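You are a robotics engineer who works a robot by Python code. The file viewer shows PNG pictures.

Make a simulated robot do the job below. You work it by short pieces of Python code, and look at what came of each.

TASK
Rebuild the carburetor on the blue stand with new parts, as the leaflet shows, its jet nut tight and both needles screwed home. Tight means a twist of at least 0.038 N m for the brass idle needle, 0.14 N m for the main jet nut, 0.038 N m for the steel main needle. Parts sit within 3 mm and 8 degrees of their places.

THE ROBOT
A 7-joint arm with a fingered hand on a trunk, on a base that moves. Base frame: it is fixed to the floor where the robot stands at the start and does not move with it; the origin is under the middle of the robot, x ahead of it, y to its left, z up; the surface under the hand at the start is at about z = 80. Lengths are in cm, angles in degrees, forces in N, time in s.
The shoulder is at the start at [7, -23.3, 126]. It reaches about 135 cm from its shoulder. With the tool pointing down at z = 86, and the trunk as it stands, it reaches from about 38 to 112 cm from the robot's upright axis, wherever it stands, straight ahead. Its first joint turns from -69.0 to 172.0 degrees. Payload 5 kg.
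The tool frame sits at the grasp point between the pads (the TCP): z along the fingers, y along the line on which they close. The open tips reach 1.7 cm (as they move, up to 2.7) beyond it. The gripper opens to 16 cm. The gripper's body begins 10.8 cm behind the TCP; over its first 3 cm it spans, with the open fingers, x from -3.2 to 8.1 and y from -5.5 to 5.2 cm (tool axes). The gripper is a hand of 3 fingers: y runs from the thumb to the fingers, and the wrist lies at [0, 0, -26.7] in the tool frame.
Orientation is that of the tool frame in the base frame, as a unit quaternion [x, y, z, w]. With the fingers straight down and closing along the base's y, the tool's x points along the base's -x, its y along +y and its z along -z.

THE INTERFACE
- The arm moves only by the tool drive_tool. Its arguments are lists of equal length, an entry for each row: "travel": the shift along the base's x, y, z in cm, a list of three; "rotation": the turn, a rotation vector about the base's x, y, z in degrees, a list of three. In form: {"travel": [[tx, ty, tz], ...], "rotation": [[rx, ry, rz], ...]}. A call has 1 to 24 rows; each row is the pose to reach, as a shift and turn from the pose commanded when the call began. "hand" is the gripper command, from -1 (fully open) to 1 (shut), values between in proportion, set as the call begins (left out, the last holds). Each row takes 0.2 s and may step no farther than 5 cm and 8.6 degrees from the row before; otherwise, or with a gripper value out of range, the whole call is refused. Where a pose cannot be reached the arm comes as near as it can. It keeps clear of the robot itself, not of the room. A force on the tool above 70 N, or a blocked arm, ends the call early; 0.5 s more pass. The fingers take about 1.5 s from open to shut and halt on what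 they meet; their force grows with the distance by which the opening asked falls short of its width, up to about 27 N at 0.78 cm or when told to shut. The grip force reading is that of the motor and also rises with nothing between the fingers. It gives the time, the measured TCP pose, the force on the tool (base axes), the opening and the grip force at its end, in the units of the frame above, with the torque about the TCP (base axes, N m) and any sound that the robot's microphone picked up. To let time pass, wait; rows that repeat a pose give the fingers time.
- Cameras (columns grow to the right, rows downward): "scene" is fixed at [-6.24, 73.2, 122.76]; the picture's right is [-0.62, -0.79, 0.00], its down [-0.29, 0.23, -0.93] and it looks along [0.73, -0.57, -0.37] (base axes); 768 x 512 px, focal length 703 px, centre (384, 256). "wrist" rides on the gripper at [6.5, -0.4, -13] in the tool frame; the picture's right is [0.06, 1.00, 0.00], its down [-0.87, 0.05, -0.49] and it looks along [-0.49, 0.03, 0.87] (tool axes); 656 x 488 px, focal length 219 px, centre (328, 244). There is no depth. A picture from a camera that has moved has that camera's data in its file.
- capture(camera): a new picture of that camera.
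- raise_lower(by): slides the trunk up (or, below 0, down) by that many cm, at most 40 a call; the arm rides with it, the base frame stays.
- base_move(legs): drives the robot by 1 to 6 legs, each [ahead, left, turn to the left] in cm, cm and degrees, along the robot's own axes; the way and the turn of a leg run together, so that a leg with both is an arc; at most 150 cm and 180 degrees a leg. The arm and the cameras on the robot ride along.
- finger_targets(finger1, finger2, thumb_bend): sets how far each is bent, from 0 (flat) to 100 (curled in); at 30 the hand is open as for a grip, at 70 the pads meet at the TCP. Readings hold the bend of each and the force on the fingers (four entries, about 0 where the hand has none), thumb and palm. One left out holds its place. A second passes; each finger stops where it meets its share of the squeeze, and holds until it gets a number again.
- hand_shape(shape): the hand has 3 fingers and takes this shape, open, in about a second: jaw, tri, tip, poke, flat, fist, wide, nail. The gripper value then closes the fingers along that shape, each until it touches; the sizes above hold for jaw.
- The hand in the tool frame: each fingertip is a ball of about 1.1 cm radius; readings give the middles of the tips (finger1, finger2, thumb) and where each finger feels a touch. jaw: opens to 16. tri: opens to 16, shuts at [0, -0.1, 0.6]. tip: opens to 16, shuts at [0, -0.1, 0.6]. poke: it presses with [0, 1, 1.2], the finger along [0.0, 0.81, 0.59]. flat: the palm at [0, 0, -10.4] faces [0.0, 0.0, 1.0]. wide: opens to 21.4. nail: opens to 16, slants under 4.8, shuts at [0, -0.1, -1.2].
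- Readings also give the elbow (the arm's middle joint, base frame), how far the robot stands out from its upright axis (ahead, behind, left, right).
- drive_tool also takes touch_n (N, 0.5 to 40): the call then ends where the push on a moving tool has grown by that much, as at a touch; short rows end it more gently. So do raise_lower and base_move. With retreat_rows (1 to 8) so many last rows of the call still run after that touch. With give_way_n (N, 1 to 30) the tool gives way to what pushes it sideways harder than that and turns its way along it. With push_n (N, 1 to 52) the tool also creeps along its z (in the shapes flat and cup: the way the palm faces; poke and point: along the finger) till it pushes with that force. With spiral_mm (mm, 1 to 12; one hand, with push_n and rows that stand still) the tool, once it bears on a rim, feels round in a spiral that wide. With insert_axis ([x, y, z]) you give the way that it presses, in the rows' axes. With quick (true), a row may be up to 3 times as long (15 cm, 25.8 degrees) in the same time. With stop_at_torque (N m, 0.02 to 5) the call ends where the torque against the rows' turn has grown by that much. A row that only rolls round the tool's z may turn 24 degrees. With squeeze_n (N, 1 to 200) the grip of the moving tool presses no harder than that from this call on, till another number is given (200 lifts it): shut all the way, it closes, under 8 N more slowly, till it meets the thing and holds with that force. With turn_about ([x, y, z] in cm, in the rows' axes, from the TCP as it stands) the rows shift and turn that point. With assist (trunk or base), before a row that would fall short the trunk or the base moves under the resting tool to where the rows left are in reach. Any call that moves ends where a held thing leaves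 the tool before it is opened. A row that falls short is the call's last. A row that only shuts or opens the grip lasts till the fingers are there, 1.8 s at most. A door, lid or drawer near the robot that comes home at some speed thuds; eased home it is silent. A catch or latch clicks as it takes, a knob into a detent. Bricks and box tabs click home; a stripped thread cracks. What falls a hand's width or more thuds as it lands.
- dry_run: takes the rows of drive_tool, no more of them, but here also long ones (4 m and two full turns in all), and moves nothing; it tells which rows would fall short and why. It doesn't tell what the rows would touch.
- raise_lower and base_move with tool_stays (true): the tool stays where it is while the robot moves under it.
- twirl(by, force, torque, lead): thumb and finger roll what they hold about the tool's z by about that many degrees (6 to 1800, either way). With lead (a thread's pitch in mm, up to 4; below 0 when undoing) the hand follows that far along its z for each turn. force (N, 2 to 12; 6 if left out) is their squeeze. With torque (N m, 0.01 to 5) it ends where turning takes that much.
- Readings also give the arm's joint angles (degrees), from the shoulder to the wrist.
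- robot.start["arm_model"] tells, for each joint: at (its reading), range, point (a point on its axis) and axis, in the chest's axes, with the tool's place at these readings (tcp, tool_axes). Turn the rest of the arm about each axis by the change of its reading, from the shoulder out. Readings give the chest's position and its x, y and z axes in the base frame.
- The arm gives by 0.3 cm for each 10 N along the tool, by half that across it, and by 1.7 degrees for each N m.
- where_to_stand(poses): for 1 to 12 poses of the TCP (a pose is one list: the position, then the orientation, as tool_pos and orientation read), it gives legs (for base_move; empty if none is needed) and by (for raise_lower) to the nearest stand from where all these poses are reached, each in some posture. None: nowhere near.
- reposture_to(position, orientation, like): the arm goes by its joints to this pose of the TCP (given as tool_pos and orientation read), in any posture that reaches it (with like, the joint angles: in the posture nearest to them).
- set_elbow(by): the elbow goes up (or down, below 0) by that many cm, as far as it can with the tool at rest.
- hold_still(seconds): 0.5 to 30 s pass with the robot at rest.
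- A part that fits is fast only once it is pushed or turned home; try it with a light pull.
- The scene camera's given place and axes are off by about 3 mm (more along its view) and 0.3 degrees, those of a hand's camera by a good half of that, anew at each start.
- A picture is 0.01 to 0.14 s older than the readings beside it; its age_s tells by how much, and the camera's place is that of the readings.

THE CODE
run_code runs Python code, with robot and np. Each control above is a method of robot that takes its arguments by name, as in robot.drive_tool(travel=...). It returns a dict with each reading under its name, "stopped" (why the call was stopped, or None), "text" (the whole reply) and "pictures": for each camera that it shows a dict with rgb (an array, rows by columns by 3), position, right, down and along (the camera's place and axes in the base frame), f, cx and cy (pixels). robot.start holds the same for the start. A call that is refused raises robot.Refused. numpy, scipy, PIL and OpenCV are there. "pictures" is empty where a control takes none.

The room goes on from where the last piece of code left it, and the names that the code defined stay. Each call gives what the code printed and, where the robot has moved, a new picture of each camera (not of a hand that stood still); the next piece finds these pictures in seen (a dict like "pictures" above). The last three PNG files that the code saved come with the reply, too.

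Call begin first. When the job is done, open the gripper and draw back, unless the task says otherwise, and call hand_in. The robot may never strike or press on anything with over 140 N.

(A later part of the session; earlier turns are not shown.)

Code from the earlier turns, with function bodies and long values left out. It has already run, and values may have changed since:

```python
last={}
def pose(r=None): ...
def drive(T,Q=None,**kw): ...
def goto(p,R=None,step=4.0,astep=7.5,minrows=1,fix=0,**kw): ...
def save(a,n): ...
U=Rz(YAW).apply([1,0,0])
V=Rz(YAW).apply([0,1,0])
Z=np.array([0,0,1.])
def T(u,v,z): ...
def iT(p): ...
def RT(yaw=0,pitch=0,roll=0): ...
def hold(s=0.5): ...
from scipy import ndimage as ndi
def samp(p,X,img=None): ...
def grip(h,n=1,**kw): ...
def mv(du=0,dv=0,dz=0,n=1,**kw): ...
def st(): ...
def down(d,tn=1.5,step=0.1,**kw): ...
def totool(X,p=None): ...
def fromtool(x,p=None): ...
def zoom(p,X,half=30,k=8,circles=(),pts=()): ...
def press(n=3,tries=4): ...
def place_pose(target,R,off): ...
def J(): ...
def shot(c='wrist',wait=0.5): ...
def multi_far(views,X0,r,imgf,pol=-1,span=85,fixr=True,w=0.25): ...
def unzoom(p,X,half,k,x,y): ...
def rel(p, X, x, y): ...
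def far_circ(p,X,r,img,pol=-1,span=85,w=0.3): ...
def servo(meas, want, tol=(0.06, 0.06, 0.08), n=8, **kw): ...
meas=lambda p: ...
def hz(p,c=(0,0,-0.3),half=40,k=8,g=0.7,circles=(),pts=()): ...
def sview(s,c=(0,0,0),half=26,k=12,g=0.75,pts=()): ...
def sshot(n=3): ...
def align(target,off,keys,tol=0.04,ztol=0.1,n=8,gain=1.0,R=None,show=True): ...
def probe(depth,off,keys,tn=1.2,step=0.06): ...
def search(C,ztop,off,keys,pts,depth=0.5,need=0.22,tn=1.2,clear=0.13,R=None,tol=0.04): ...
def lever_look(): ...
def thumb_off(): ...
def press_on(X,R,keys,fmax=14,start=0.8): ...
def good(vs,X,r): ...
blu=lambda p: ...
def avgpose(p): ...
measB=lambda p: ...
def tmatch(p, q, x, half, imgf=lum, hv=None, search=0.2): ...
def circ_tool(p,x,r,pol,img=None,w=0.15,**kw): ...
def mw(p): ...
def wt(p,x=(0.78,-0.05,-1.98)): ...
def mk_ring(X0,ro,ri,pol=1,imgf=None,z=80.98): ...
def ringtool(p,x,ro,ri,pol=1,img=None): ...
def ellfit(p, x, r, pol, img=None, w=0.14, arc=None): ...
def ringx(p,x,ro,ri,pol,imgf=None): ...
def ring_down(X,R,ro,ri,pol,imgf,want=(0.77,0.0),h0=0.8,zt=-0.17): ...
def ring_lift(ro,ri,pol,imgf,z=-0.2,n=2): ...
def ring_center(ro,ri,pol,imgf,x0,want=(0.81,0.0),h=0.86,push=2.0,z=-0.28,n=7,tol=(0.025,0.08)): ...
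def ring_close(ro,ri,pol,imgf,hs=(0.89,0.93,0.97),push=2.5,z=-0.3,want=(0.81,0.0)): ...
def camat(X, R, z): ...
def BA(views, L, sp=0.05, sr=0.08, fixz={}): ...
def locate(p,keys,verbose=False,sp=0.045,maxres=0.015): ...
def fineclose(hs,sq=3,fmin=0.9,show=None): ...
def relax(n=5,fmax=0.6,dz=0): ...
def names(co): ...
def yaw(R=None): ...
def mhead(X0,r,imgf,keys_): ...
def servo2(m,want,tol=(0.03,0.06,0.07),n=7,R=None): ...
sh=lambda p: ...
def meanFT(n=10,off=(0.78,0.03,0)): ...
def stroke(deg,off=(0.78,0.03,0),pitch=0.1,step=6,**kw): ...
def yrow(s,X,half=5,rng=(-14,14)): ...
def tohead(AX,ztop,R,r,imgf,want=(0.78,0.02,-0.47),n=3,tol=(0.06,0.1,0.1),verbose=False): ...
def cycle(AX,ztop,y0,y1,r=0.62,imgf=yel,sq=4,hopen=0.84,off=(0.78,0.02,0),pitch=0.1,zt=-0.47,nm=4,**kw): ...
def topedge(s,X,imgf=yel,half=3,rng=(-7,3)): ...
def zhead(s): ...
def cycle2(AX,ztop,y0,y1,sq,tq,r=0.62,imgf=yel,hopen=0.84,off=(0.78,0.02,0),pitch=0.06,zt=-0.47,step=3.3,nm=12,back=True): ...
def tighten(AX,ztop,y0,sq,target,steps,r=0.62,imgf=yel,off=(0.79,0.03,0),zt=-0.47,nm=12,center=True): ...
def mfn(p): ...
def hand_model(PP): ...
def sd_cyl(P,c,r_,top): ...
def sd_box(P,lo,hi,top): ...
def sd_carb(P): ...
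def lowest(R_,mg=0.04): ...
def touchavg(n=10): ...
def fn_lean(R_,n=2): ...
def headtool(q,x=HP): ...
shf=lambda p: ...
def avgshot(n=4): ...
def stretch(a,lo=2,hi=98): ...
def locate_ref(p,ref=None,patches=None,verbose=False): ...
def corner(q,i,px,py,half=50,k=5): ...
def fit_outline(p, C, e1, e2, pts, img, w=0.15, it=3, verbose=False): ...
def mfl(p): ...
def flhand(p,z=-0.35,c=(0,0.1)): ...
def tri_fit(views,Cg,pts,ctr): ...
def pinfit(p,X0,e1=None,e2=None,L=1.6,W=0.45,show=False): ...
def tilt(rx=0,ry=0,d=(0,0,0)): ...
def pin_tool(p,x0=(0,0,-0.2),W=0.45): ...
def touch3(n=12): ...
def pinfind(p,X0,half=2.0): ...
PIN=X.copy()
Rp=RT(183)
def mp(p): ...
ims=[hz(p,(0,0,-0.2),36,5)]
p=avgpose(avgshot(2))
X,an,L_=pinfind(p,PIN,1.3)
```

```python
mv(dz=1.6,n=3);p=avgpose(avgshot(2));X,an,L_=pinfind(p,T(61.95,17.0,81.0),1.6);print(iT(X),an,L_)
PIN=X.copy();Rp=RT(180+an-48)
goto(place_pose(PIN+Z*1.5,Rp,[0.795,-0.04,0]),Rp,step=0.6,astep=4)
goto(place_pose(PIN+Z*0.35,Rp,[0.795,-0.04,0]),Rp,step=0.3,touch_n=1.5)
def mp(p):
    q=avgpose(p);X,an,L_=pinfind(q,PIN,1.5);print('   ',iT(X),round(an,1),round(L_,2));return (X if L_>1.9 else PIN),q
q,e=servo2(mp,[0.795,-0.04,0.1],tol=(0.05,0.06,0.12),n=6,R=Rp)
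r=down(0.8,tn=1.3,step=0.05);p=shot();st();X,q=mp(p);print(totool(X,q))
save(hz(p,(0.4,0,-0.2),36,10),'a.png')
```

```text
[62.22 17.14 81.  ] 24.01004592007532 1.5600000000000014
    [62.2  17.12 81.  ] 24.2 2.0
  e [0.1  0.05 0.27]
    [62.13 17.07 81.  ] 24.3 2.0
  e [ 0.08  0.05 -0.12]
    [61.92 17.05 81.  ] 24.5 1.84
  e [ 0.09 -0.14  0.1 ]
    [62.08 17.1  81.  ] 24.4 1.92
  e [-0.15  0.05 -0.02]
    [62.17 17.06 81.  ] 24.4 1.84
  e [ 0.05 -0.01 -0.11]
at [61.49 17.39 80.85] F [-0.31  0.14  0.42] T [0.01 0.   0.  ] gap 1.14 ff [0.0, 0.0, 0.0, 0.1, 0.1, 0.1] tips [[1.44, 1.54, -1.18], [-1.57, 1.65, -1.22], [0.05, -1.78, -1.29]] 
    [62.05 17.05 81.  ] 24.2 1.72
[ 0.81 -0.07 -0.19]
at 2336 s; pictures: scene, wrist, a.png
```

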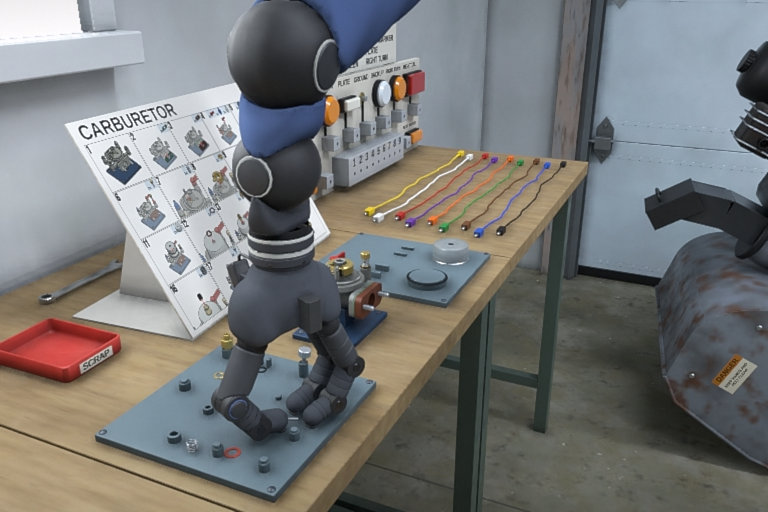

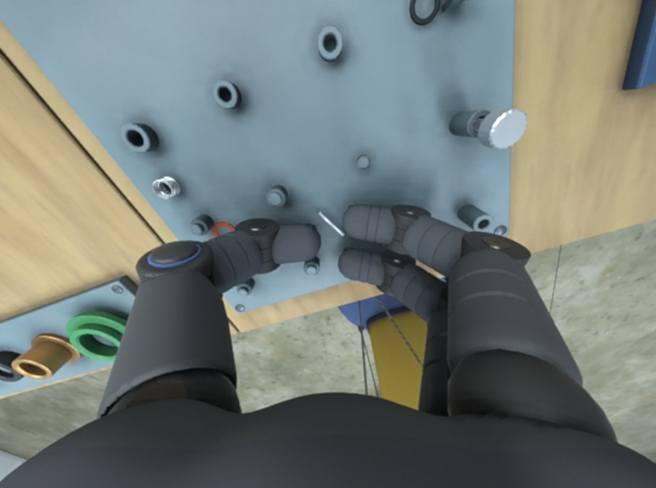

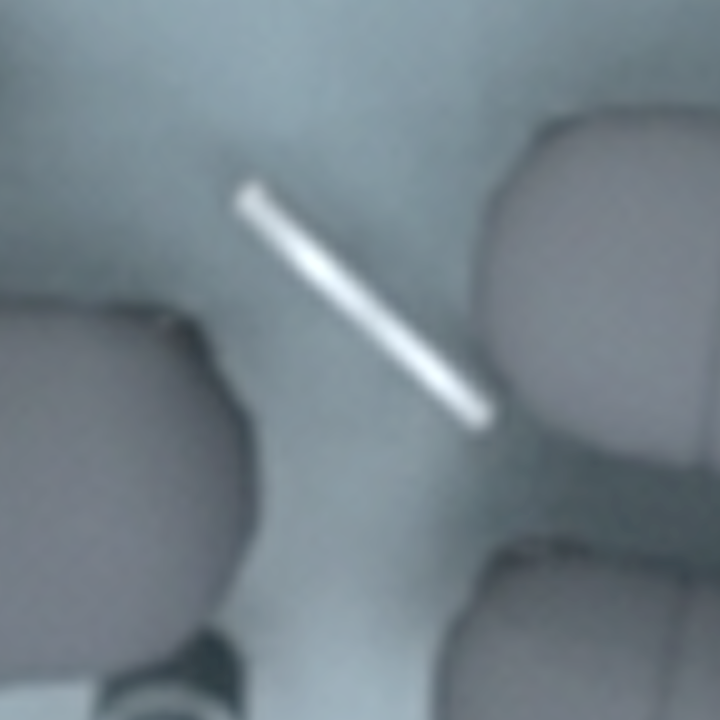

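```python
grip(0.95,n=3,squeeze_n=4);press(3);hold(0.5);st();p=shot();ims=[hz(p,(0.6,0,-0.2),26,8,pts=[(0.795,-0.04,-0.25)])]
r=drive([[0,0,0]]*4,hand=1.0,squeeze_n=4,push_n=3);hold(1.0);st();p=shot();ims.append(hz(p,(0.6,0,-0.2),26,8))
r=drive([Z*0.06*(i+1) for i in range(6)]);print(r['stopped'])
for i in range(3):
    hold(1.5);st()
p=shot();ims.append(hz(p,(0.6,0,-0.2),26,8))
save(np.hstack(ims),'a.png')
```

```text
at [61.32 17.48 80.68] F [-0.61 -0.21  2.97] T [0.01 0.02 0.  ] gap 0.46 ff [0.1, 2.1, 0.1, 0.1, 1.7, 0.0] tips [[1.54, 1.23, -1.21], [-1.52, 1.16, -1.2], [0.02, -1.36, -1.37]] {'touch': [None, [-1.5, 1.2, -0.19], [-0.02, -1.4, -0.18]]}
at [61.39 17.49 80.59] F [ 0.17 -0.35  1.28] T [-0.04 -0.01  0.01] gap 0.0 ff [0.8, 0.9, 0.0, 0.0, 0.8, 0.1] tips [[1.5, 0.69, -1.29], [-1.46, 0.6, -1.34], [0.02, -0.92, -1.32]] {'touch': [[1.41, 0.45, -0.53], [-1.2, 0.41, -0.77], [-0.12, -0.43, -0.87]]}
None
at [61.38 17.42 81.  ] F [ 0.19 -0.18 -0.08] T [-0.02  0.01  0.01] gap 0.0 ff [0.1, 0.0, 0.0, 0.1, 0.1, 0.0] tips [[1.5, 0.69, -1.29], [-1.54, 0.61, -1.33], [0.02, -0.92, -1.32]] 
at [61.38 17.43 81.  ] F [ 0.26 -0.02 -0.08] T [-0.01  0.03  0.03] gap 0.0 ff [0.1, 0.0, 0.1, 0.1, 0.0, 0.0] tips [[1.5, 0.69, -1.29], [-1.54, 0.61, -1.33], [0.02, -0.92, -1.32]] 
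at [61.38 17.42 81.  ] F [0.   0.13 0.3 ] T [ 0.    0.   -0.02] gap 0.0 ff [0.0, 0.0, 0.1, 0.1, 0.0, 0.0] tips [[1.5, 0.69, -1.29], [-1.54, 0.61, -1.33], [0.02, -0.92, -1.32]]
at 2348 s; pictures: scene, wrist, a.png
```

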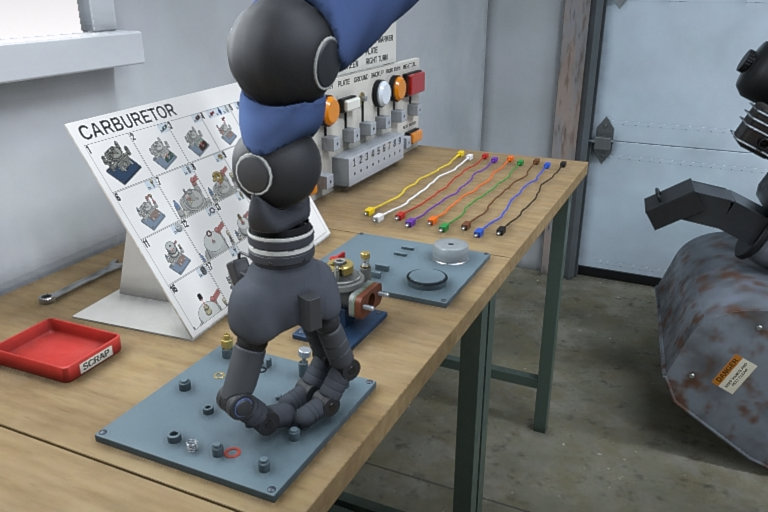

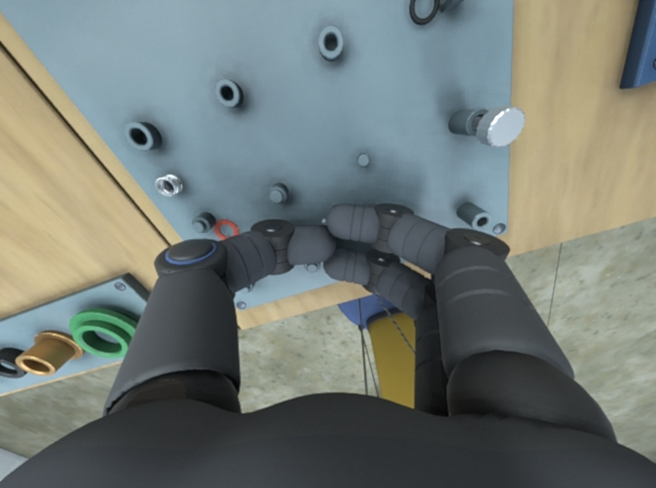

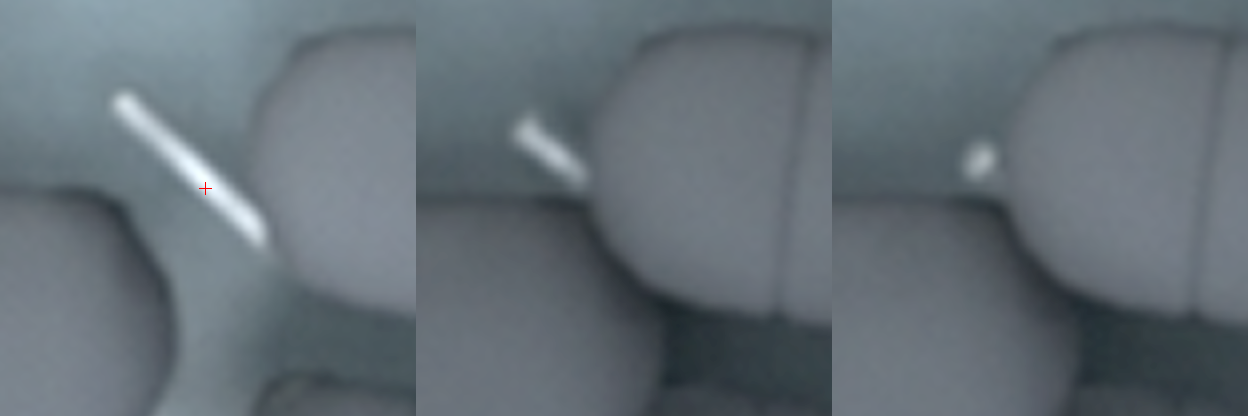

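```python
grip(0.95,n=3);hold(0.5);grip(0.8,n=3);mv(dz=0.5,n=2);p=avgpose(avgshot(3))
X,an,L_=pinfind(p,PIN,1.6);print(iT(X),an,L_,totool(X,p))
save(hz(p,(0.4,0,0.4),36,10),'a.png')
s=sshot(4);save(zoom(s,X,30,12),'b.png')
```

```text
[61.9  17.09 81.  ] 30.06419959161642 1.9200000000000017 [0.57 0.12 0.44]
at 2353 s; pictures: scene, wrist, a.png, b.png
```

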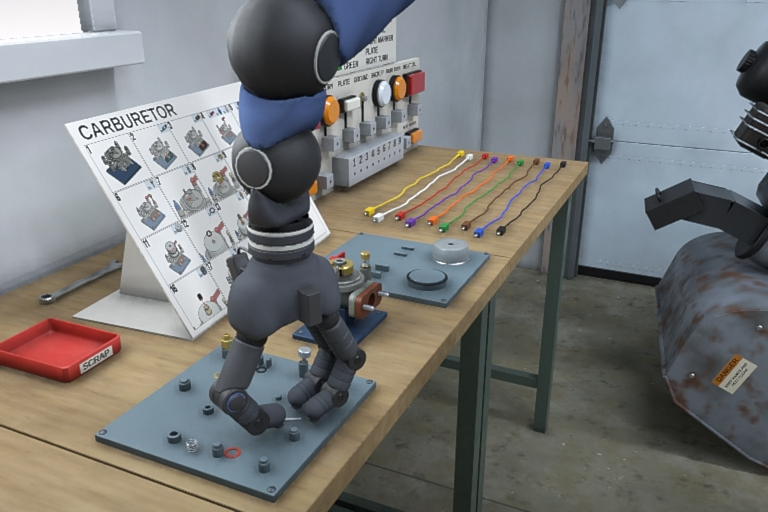

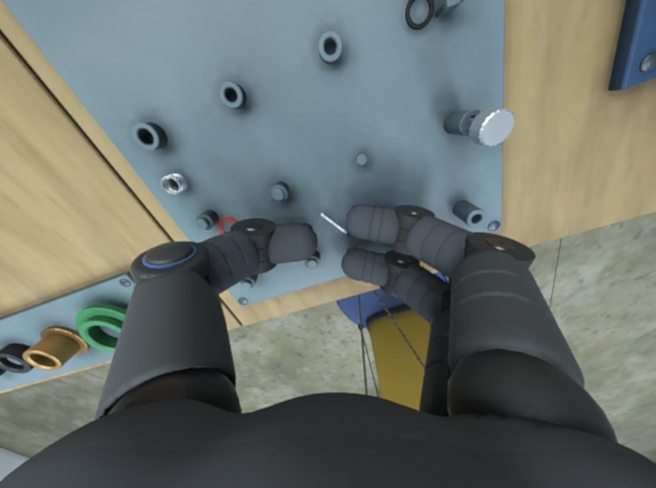

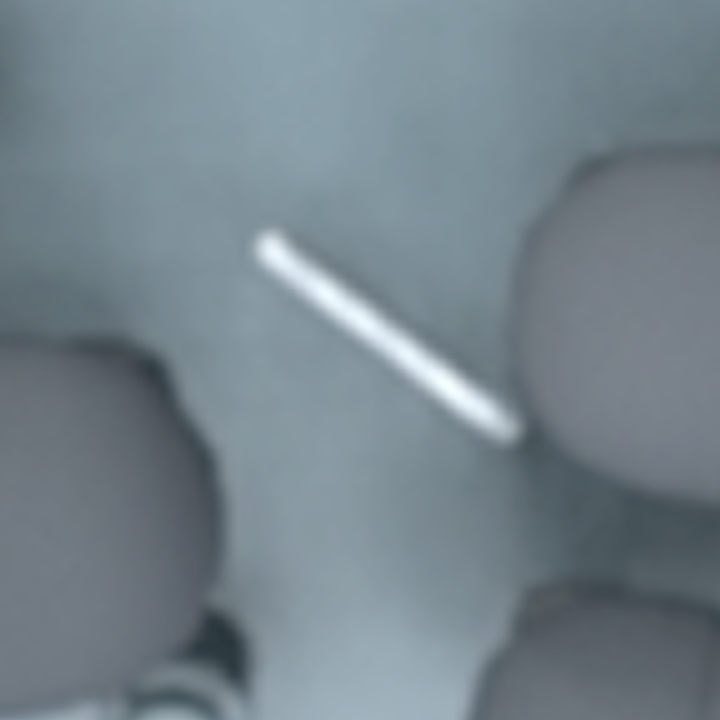

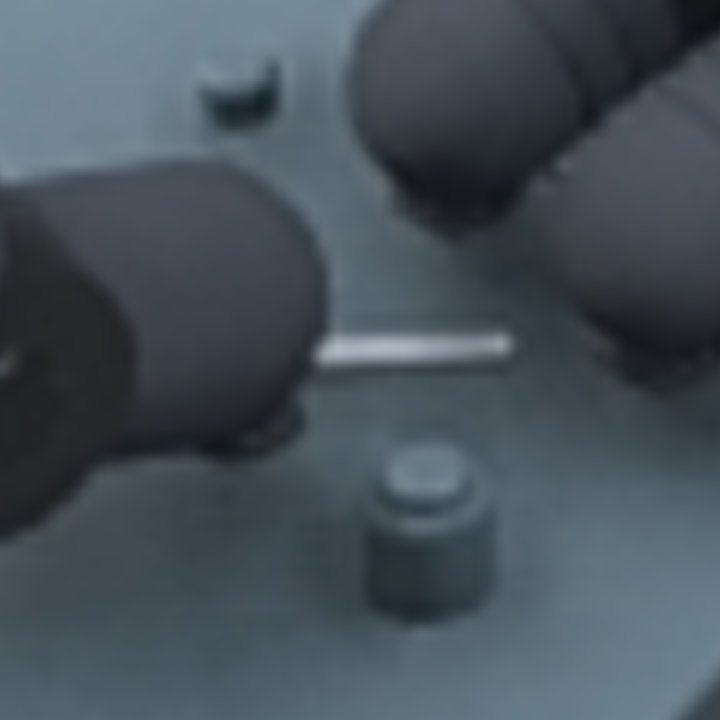

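```python
PIN=X.copy();Rp=RT(174)
mv(dz=1.0,n=2);grip(0.85,n=3)
goto(T(62.42,17.1,82.3),Rp,step=0.6,astep=4);goto(T(62.42,17.1,81.2),Rp,step=0.4,touch_n=2)
q,e=servo2(lambda p:(PIN,avgpose(p)),[-0.5,0.0,0.1],tol=(0.07,0.08,0.12),n=4,R=Rp)
r=down(0.8,tn=1.5,step=0.05);p=shot();st();ims=[hz(p,(0,0,-0.2),36,5)]
for h in [0.895,0.957]:
    grip(h,n=3,squeeze_n=3);hold(0.5);p=shot();print(h,end=' ');st()
    ims.append(hz(p,(0,0,-0.2),36,5))
grip(0.8,n=3);mv(dz=0.5,n=2);p=avgpose(avgshot(2));ims.append(hz(p,(0,0,-0.2),36,5))
X,an,L_=pinfind(p,PIN,1.6);print(iT(X),an,L_,totool(X,p))
save(np.hstack(ims),'a.png')
```

```text
e [0.06 0.05 0.1 ]
at [62.39 17.01 80.81] F [0.36 0.73 2.1 ] T [0.   0.02 0.01] gap 1.25 ff [0.1, 0.8, 0.0, 0.1, 1.2, 0.0] tips [[1.5, 1.7, -1.13], [-1.47, 1.53, -1.14], [0.05, -1.82, -1.34]] {'touch': [None, [-1.97, 2.89, -0.58], [0.07, -1.78, -0.08]]}
0.895 at [62.39 17.07 80.67] F [-0.36  0.29  1.05] T [0.01 0.03 0.  ] gap 0.88 ff [0.1, 1.1, 0.1, 0.0, 0.2, 0.1] tips [[1.51, 1.53, -1.25], [-1.53, 1.44, -1.24], [-0.07, -1.68, -1.2]] {'touch': [None, [-1.47, 1.46, -0.12], [0.04, -1.51, -0.16]]}
0.957 at [62.55 17.08 80.76] F [-0.29 -0.01  0.62] T [0.   0.   0.03] gap 0.31 ff [0.6, 0.2, 0.0, 0.0, 0.4, 0.1] tips [[1.54, 1.19, -1.13], [-1.54, 1.18, -1.24], [-0.02, -1.28, -1.32]] {'touch': [[1.52, 1.17, -0.1], [-1.48, 1.22, -0.02], None]}
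[61.62 17.17 81.  ] 9.943254100824939 2.080000000000002 [-0.75 -0.12  0.19]
at 2368 s; pictures: scene, wrist, a.png
```

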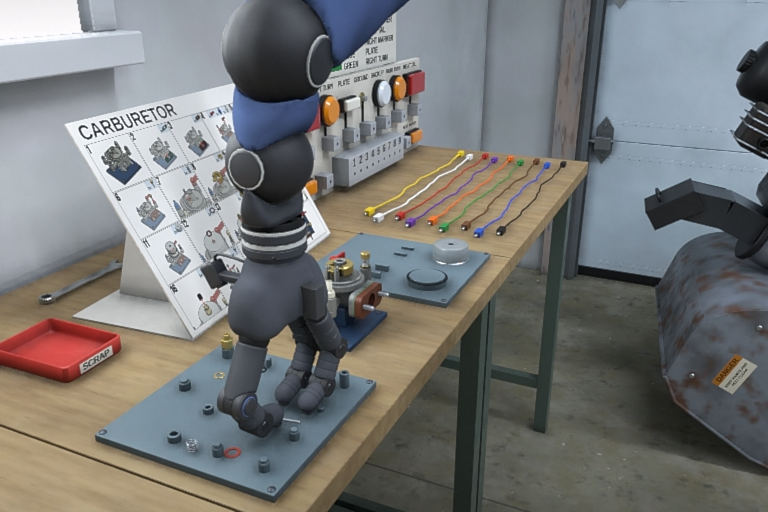

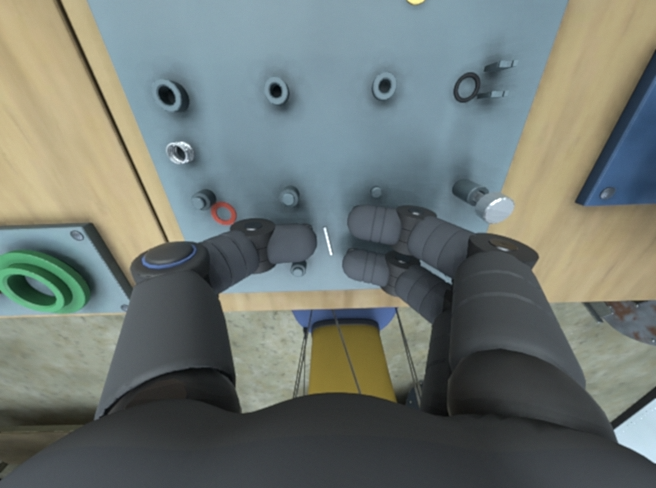

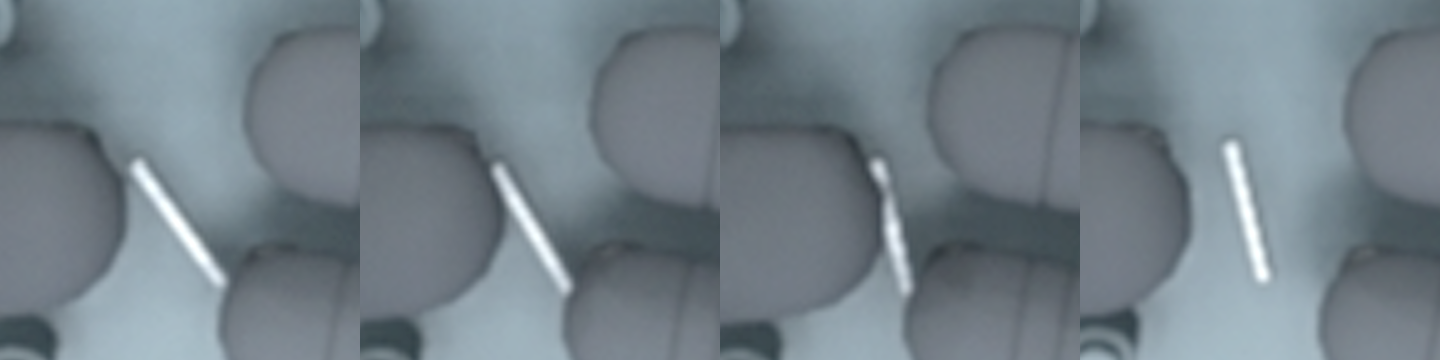

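```python
def pinends(p,X,an,z=80.98):
    e1=np.cos(np.radians(an))*U+np.sin(np.radians(an))*V;e2=np.cross(Z,e1);X=X.copy();X[2]=z
    a=np.arange(-1.6,1.601,0.02);b=np.linspace(-0.04,0.04,3)
    co=p['rgb'][...,0].astype(np.float32)
    I=samp(p,X+a[:,None,None]*e1+b[None,:,None]*e2,co).mean(1)
    g=ndi.gaussian_filter1d(np.gradient(I),2)
    m0=(a<-0.7);m1=(a>0.7)
    def cen(m,s):
        w=np.clip(s*g[m],0,None);w=np.clip(w-0.5*w.max(),0,None);return (a[m]*w).sum()/w.sum()
    a0,a1=cen(m0,1),cen(m1,-1)
    return X+e1*(a0+a1)/2,a1-a0
def pinm(p,X0,half=1.5):
    X0=X0.copy();X0[2]=80.98
    X,an,L_=pinfind(p,X0,half);X,L2=pinends(p,X,an);return X,an,L2
def mp(p):
    q=avgpose(p);X,an,L_=pinm(q,PIN);print('   ',iT(X),round(an,1),round(L_,2));return X,q
PIN=X.copy();Rp=RT(183)
mv(dz=0.9,n=2);grip(0.76,n=3)
goto(T(61.55,17.95,82.2),Rp,step=0.5,astep=4)
for i in range(2):
    X,q=mp(avgshot(2))
PIN=X.copy()
goto(place_pose(PIN+Z*0.45,Rp,[0,0.78,0]),Rp,step=0.3,touch_n=1.5)
q,e=servo2(mp,[0.0,0.78,0.15],tol=(0.04,0.08,0.12),n=6,R=Rp)
r=down(0.8,tn=1.5,step=0.05);p=avgshot(2);st();X,q=mp(p);print(totool(X,q))
save(hz(p,(0,0,-0.2),36,10),'a.png')
```

```text
[61.76 17.17 80.98] 10.0 2.2
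    [61.76 17.17 80.98] 9.9 2.2
    [61.63 17.17 80.98] 9.6 2.2
  e [0.07 0.03 0.36]
    [61.69 17.18 80.98] 10.1 2.2
  e [-0.01  0.03 -0.07]
at [61.56 17.95 80.83] F [0.27 1.12 1.18] T [-0.06  0.01  0.03] gap 1.97 ff [0.0, 1.6, 0.1, 0.0, 0.0, 0.0] tips [[1.5, 2.04, -1.21], [-1.47, 2.01, -1.18], [0.05, -2.23, -1.48]] {'touch': [None, [-1.74, 3.35, -0.58], None]}
    [61.58 17.15 80.98] 10.3 2.21
[-0.02  0.86 -0.13]
at 2377 s; pictures: scene, wrist, a.png
```

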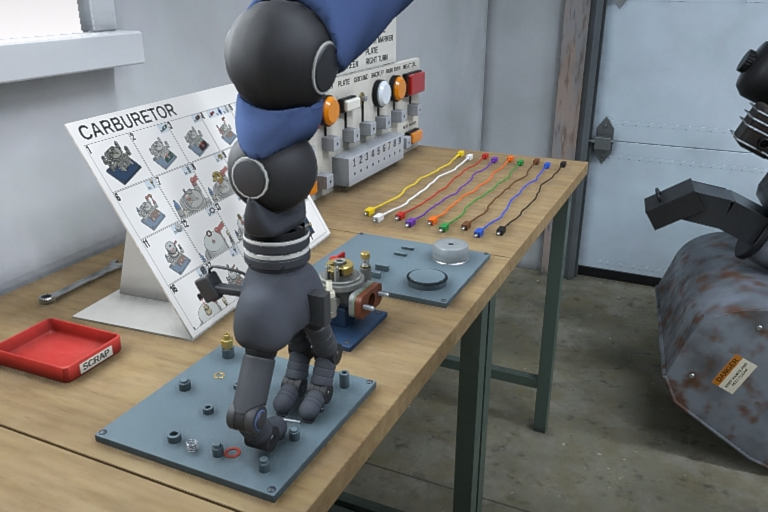

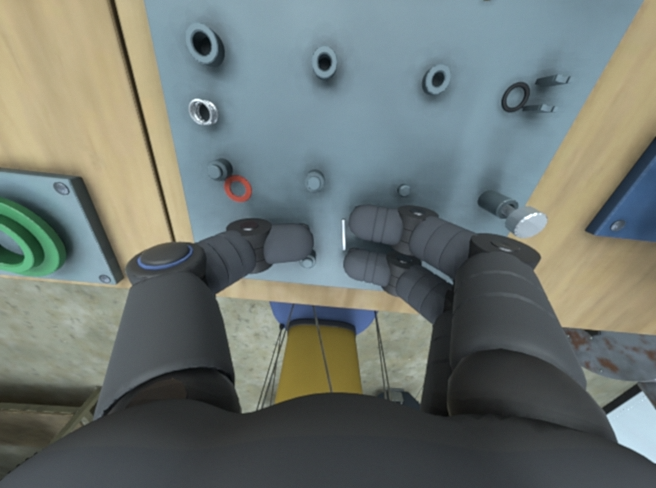

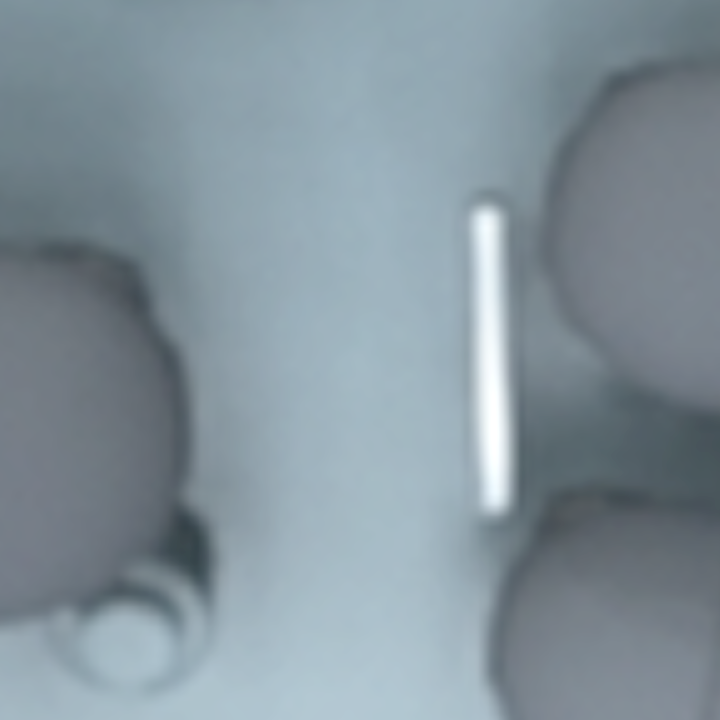

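```python
ims=[]
for h in [0.8,0.845,0.89,0.935]:
    grip(h,n=3,squeeze_n=4);hold(0.5);print(h,end=' ');st()
    if max(last['finger forces'])<0.4: 
        r=down(0.3,tn=0.9,step=0.04);hold(0.5);print('   ',end='');st()
    p=shot();ims.append(hz(p,(0,0,-0.2),30,6))
save(np.hstack(ims),'a.png')
```

```text
0.8 at [61.61 17.96 80.83] F [-0.22  0.02  0.4 ] T [ 0.02 -0.01  0.02] gap 1.58 ff [0.1, 0.5, 0.0, 0.0, 0.0, 0.1] tips [[1.45, 1.95, -1.18], [-1.48, 1.75, -1.19], [0.0, -2.04, -1.37]] {'touch': [None, [-1.56, 1.76, -0.14], None]}
0.845 at [61.61 17.96 80.83] F [ 0.06  0.21 -0.18] T [-0.02  0.05  0.  ] gap 1.22 ff [0.2, 0.2, 0.0, 0.0, 0.0, 0.1] tips [[1.48, 1.56, -1.2], [-1.51, 1.58, -1.19], [0.02, -1.9, -1.29]] 
   at [61.6  17.93 80.82] F [0.21 0.15 1.23] T [-0.03 -0.01 -0.01] gap 1.28 ff [0.2, 0.2, 0.0, 0.0, 0.4, 0.0] tips [[1.51, 1.72, -1.24], [-1.56, 1.74, -1.18], [-0.03, -1.74, -1.31]] 
0.89 at [61.8  18.01 80.83] F [-0.07  0.24  0.21] T [0.02 0.01 0.02] gap 0.84 ff [0.1, 0.4, 0.1, 0.0, 0.0, 0.0] tips [[1.49, 1.44, -1.18], [-1.48, 1.58, -1.24], [-0.07, -1.58, -1.37]] 
0.935 at [61.81 18.01 80.83] F [ 0.06  0.08 -0.03] T [-0.    0.01 -0.02] gap 0.53 ff [0.2, 0.2, 0.1, 0.1, 0.0, 0.1] tips [[1.5, 1.28, -1.25], [-1.45, 1.31, -1.21], [0.01, -1.44, -1.33]] 
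   at [61.79 17.99 80.82] F [-0.08  0.23  0.54] T [-0.02  0.   -0.03] gap 0.57 ff [0.2, 0.6, 0.1, 0.0, 0.3, 0.1] tips [[1.5, 1.28, -1.25], [-1.45, 1.31, -1.21], [0.01, -1.44, -1.33]] {'touch': [None, [-1.55, 1.23, -0.14], [-0.54, -1.39, -0.5]]}
at 2388 s; pictures: scene, wrist, a.png
```

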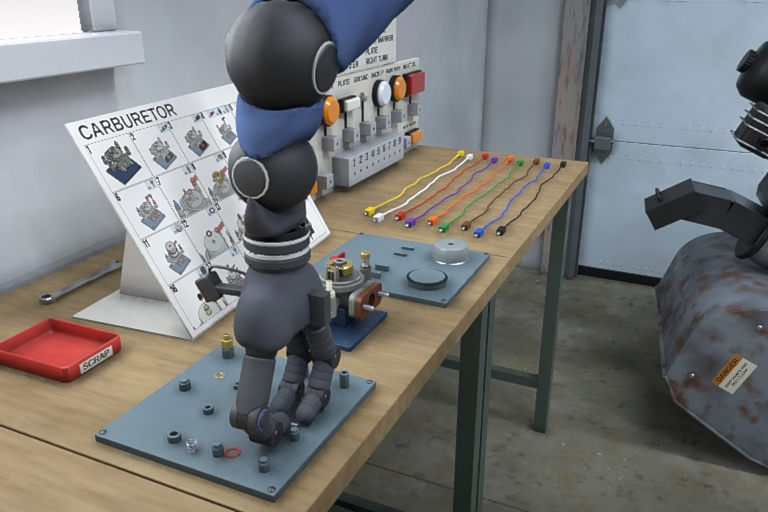

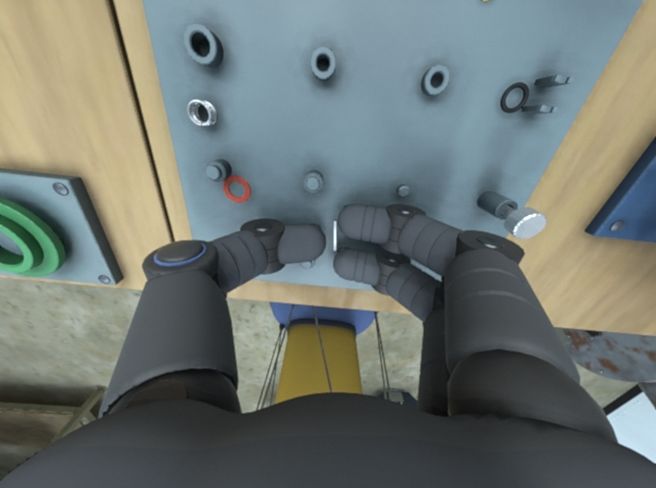

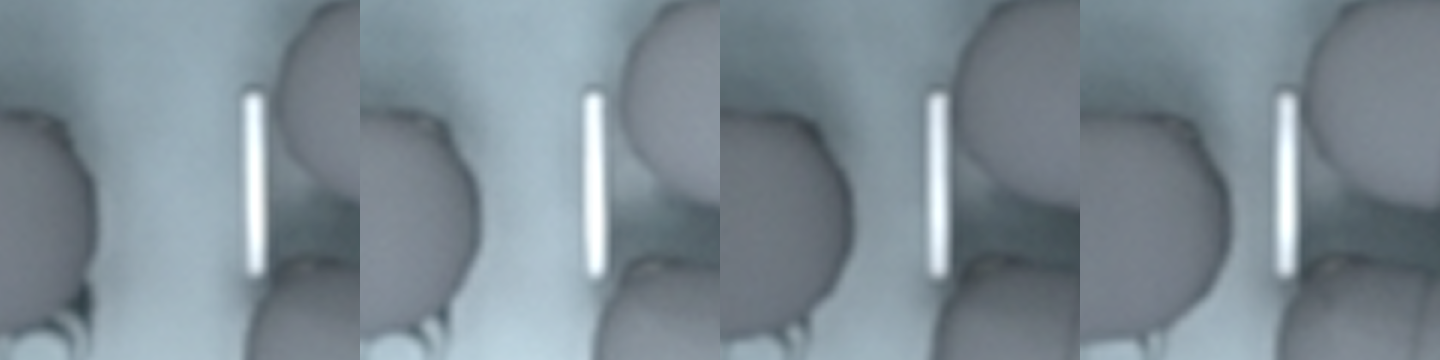

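```python
def pin_in_tool(p,x0=(0,0,-0.22),W=0.4):
    M=p['tool'][1].as_matrix();X,an,L_=pinfit(p,fromtool(x0,p),M[:,0],M[:,1],W=W)
    e1=np.cos(np.radians(an))*M[:,0]+np.sin(np.radians(an))*M[:,1]
    a=np.degrees(np.arctan2(e1@V,e1@U));X2,L2=pinends(p,X,a,z=X[2])
    return totool(X2,p).round(3),round(an,1),round(L2,2)
p=avgshot(3);print(pin_in_tool(p,(0,0.3,-0.22)),yaw(),iT(pose()[1].apply([0,0,1]))*57.3)
PIN=fromtool((0,0.3,-0.2),p);X,q=mp(p)
```

```text
(array([-0.07,  0.29, -0.22]), np.float64(-4.1), np.float64(2.19)) 183.01771492668934 [  0.25   0.06 -57.3 ]
    [61.63 17.7  80.98] 7.2 2.19
at 2389 s; pictures: scene, wrist
```

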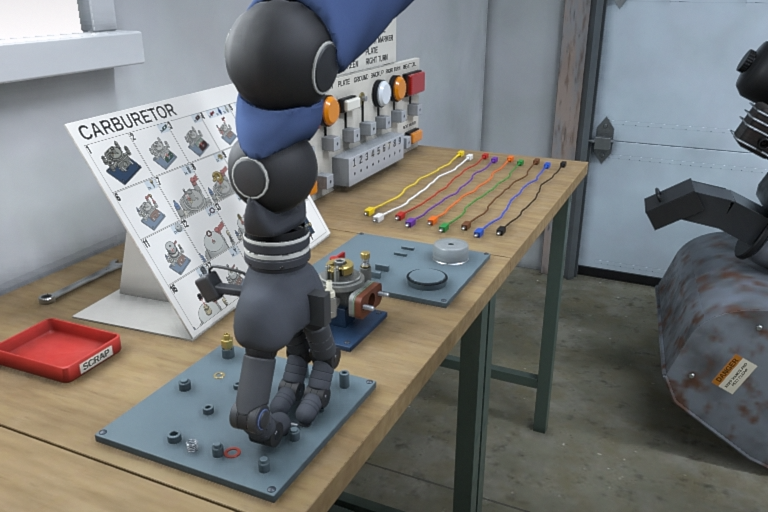

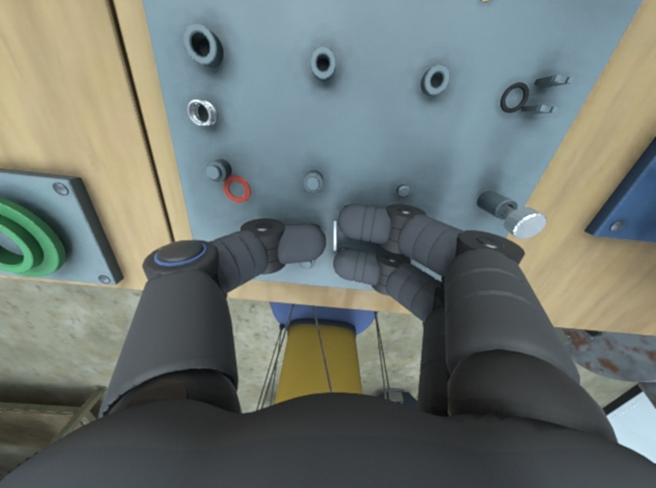

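```python
PIN=X.copy();Rp=RT(180.5)
mv(dz=0.35,n=2);grip(0.89,n=3)
q,e=servo2(mp,[0.0,-0.12,0.1],tol=(0.035,0.06,0.12),n=7,R=Rp)
r=down(0.8,tn=1.5,step=0.05);p=avgshot(2);st();print(pin_in_tool(p,(0,-0.1,-0.22)))
grip(0.935,n=3)
for F in [3,8]:
    press(F);hold(0.5);st();A=touch3(5)
p=avgshot(2);print(pin_in_tool(p,(0,-0.1,-0.24)),iT(pose()[1].apply([0,0,1]))*57.3)
save(hz(p,(0,0,-0.2),30,10),'a.png')
```

```text
[61.48 17.62 80.98] 7.2 2.21
  e [-0.09  0.46  0.04]
    [61.56 17.7  80.98] 7.0 2.25
  e [-0.04  0.    0.1 ]
    [61.52 17.72 80.98] 6.9 2.21
  e [ 0.04 -0.05 -0.12]
    [61.59 17.67 80.98] 7.0 2.21
  e [-0.06  0.01 -0.03]
    [61.59 17.67 80.98] 6.9 2.21
  e [-0.06  0.01 -0.04]
    [61.63 17.65 80.98] 6.9 2.2
  e [ 0.09 -0.06  0.02]
    [61.71 17.68 80.98] 7.2 2.24
  e [-0.03  0.07  0.07]
at [61.72 17.55 80.83] F [1.1  0.3  1.51] T [-0.08  0.05  0.04] gap 0.87 ff [0.0, 1.6, 0.0, 0.0, 0.1, 0.0] tips [[1.49, 1.48, -1.16], [-1.49, 1.42, -1.22], [0.0, -1.63, -1.27]] {'touch': [None, [-1.71, 3.2, -0.6], None]}
(array([-0.02, -0.13, -0.22]), np.float64(-6.4), np.float64(2.21))
at [61.65 17.73 80.61] F [0.87 1.16 2.74] T [-0.09  0.08  0.  ] gap 0.56 ff [0.3, 2.8, 0.1, 0.0, 0.1, 0.1] tips [[1.45, 1.23, -1.22], [-1.43, 1.28, -1.21], [-0.02, -1.61, -1.3]] {'touch': [None, [-1.63, 2.91, -0.57], None]}
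no touch [0.0, 3.5, 0.0, 0.1, 0.0, 0.1]
at [61.64 17.73 80.61] F [0.   1.02 8.  ] T [-0.12  0.1   0.  ] gap 0.51 ff [0.5, 5.4, 0.0, 0.0, 2.2, 0.0] tips [[1.45, 1.23, -1.22], [-1.43, 1.28, -1.21], [0.02, -1.49, -1.33]] {'touch': [[1.54, 1.3, -0.1], [-1.6, 2.71, -0.5], [0.0, -1.43, -0.14]]}
1 [[1.47, 1.31, -0.09], [-1.6, 2.79, -0.49], [-0.03, -1.46, -0.3]] [0.5, 6.5, 0.0, 0.1, 0.8, 0.1]
(array([-0.03, -0.09, -0.24]), np.float64(-6.6), np.float64(2.21)) [  0.09  -0.14 -57.3 ]
at 2410 s; pictures: scene, wrist, a.png
```

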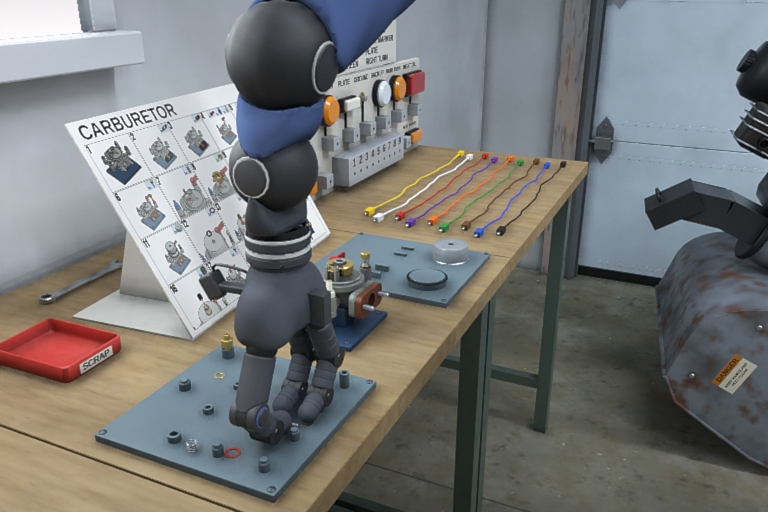

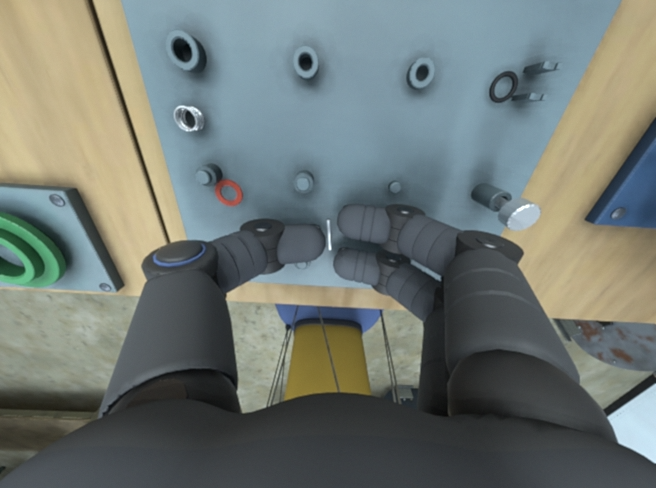

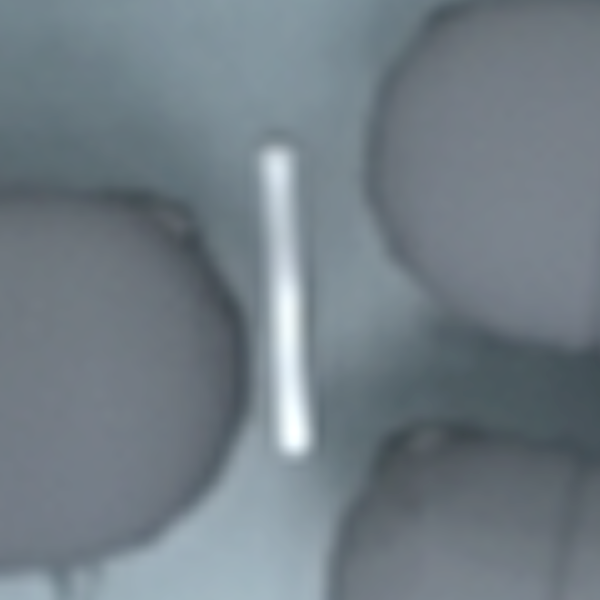

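```python
mv(dz=0.12);hold(0.5);st()
for i in range(4):
    if last['mean force'][2]<2.5: break
    mv(dz=0.05);hold(0.5);st()
p=avgshot(2);print(pin_in_tool(p,(0,-0.1,-0.2)))
grip(1.0,n=3,squeeze_n=4);hold(1.5);st();A=touch3(6)
p=shot();ims=[hz(p,(0,0,-0.2),30,6)]
save(np.hstack(ims),'a.png')
```

```text
at [61.64 17.72 80.65] F [0.07 0.22 7.1 ] T [-0.08  0.04  0.01] gap 0.47 ff [0.0, 4.6, 0.1, 0.0, 1.8, 0.0] tips [[1.45, 1.23, -1.22], [-1.5, 1.23, -1.06], [0.01, -1.53, -1.27]] {'touch': [None, [-1.6, 2.25, -0.3], [0.0, -1.52, -0.13]]}
at [61.64 17.73 80.61] F [0.31 0.75 5.6 ] T [-0.12  0.09  0.  ] gap 0.56 ff [0.1, 4.7, 0.0, 0.1, 1.2, 0.1] tips [[1.45, 1.23, -1.22], [-1.53, 1.25, -1.22], [0.01, -1.53, -1.27]] {'touch': [None, [-1.65, 2.77, -0.45], [-0.03, -1.47, -0.13]]}
at [61.64 17.75 80.64] F [0.35 1.85 3.35] T [-0.12  0.04 -0.01] gap 0.57 ff [0.0, 3.3, 0.0, 0.0, 0.5, 0.0] tips [[1.45, 1.23, -1.22], [-1.59, 1.31, -1.23], [0.02, -1.53, -1.24]] {'touch': [None, [-1.6, 2.73, -0.52], [0.04, -1.54, -0.11]]}
at [61.64 17.73 80.63] F [0.87 1.07 3.49] T [-0.1   0.06  0.  ] gap 0.52 ff [0.1, 3.3, 0.0, 0.1, 0.3, 0.0] tips [[1.45, 1.23, -1.22], [-1.59, 1.31, -1.23], [0.07, -1.39, -1.3]] {'touch': [None, [-1.6, 2.95, -0.61], None]}
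at [61.64 17.5  80.77] F [0.77 0.39 2.29] T [-0.04  0.03  0.  ] gap 0.54 ff [0.0, 1.9, 0.1, 0.1, 0.0, 0.1] tips [[1.45, 1.23, -1.22], [-1.5, 1.26, -1.09], [-0.04, -1.47, -1.33]] {'touch': [None, [-1.63, 2.94, -0.5], None]}
(array([ 0.03, -0.11, -0.2 ]), np.float64(-6.3), np.float64(2.23))
at [61.63 17.49 80.73] F [ 0.04 -0.09  0.98] T [-0.01  0.    0.01] gap 0.0 ff [0.8, 2.0, 0.0, 0.1, 1.2, 0.0] tips [[1.52, 0.81, -1.22], [-1.5, 0.73, -1.22], [0.0, -0.87, -1.39]] {'touch': [[0.97, 0.01, -0.34], [-0.95, 0.15, -0.49], [0.02, 0.01, -0.59]]}
6 [[1.012, 0.008, -0.407], [-0.913, 0.09, -0.508], [0.032, 0.007, -0.593]] [0.8, 2.1, 0.0, 0.0, 1.3, 0.0]
at 2421 s; pictures: scene, wrist, a.png
```

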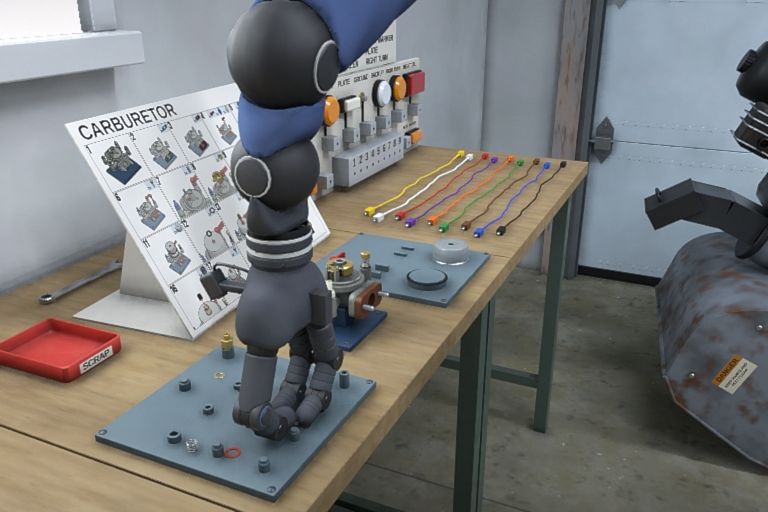

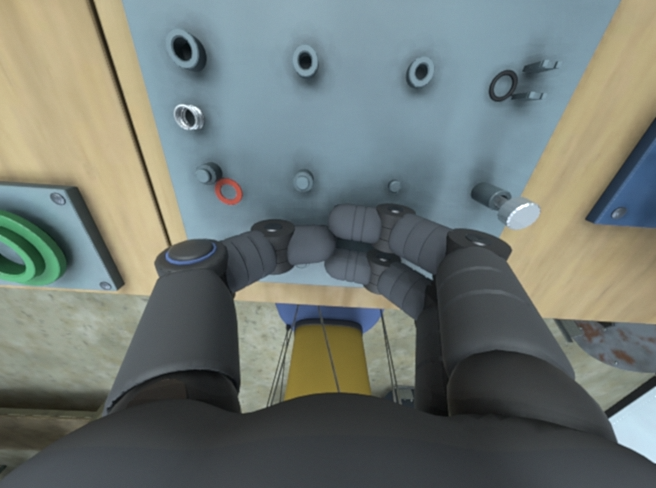

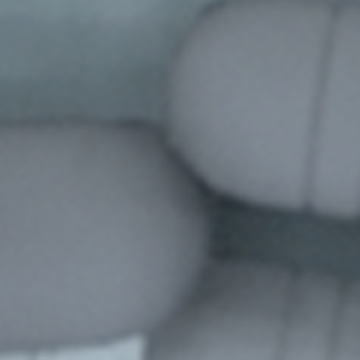

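```python
r=drive([Z*0.06*(i+1) for i in range(7)]);print(r['stopped'])
for i in range(4):
    hold(2);st()
A=touch3(8)
p=avgshot(3);s=sshot(3)
save(hz(p,(0,0,-0.2),30,10),'a.png');save(zoom(s,fromtool((0,0,0),s),45,8),'b.png')
```

```text
None
at [61.58 17.67 81.17] F [ 0.18  0.16 -0.21] T [0.01 0.   0.  ] gap 0.0 ff [0.8, 1.3, 0.1, 0.0, 1.5, 0.0] tips [[1.52, 0.81, -1.22], [-1.5, 0.73, -1.22], [0.0, -0.87, -1.39]] {'touch': [[1.05, 0.0, -0.41], [-0.93, 0.2, -0.51], [-0.03, 0.01, -0.63]]}
at [61.58 17.67 81.17] F [ 0.07 -0.   -0.13] T [-0.    0.01  0.  ] gap 0.0 ff [0.8, 1.2, 0.0, 0.1, 1.5, 0.0] tips [[1.52, 0.81, -1.22], [-1.5, 0.73, -1.22], [0.0, -0.87, -1.39]] {'touch': [[0.95, -0.07, -0.39], [-0.86, 0.1, -0.53], [0.08, -0.04, -0.57]]}
at [61.58 17.67 81.17] F [-0.02  0.18  0.14] T [-0.02  0.01 -0.01] gap 0.0 ff [0.8, 1.1, 0.1, 0.0, 1.6, 0.1] tips [[1.52, 0.81, -1.22], [-1.5, 0.73, -1.22], [0.0, -0.87, -1.39]] {'touch': [[1.0, -0.02, -0.43], [-0.96, 0.06, -0.51], [0.03, -0.02, -0.54]]}
at [61.58 17.67 81.17] F [-0.35 -0.03  0.14] T [ 0.02 -0.01  0.04] gap 0.0 ff [0.7, 1.3, 0.0, 0.0, 1.5, 0.0] tips [[1.52, 0.81, -1.22], [-1.5, 0.73, -1.22], [0.0, -0.87, -1.39]] {'touch': [[1.01, -0.01, -0.4], [-0.81, 0.16, -0.48], [0.05, 0.01, -0.63]]}
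8 [[0.999, -0.015, -0.41], [-0.9, 0.098, -0.511], [0.013, 0.01, -0.608]] [0.9, 1.3, 0.0, 0.1, 1.6, 0.1]
at 2436 s; pictures: scene, wrist, a.png, b.png
```

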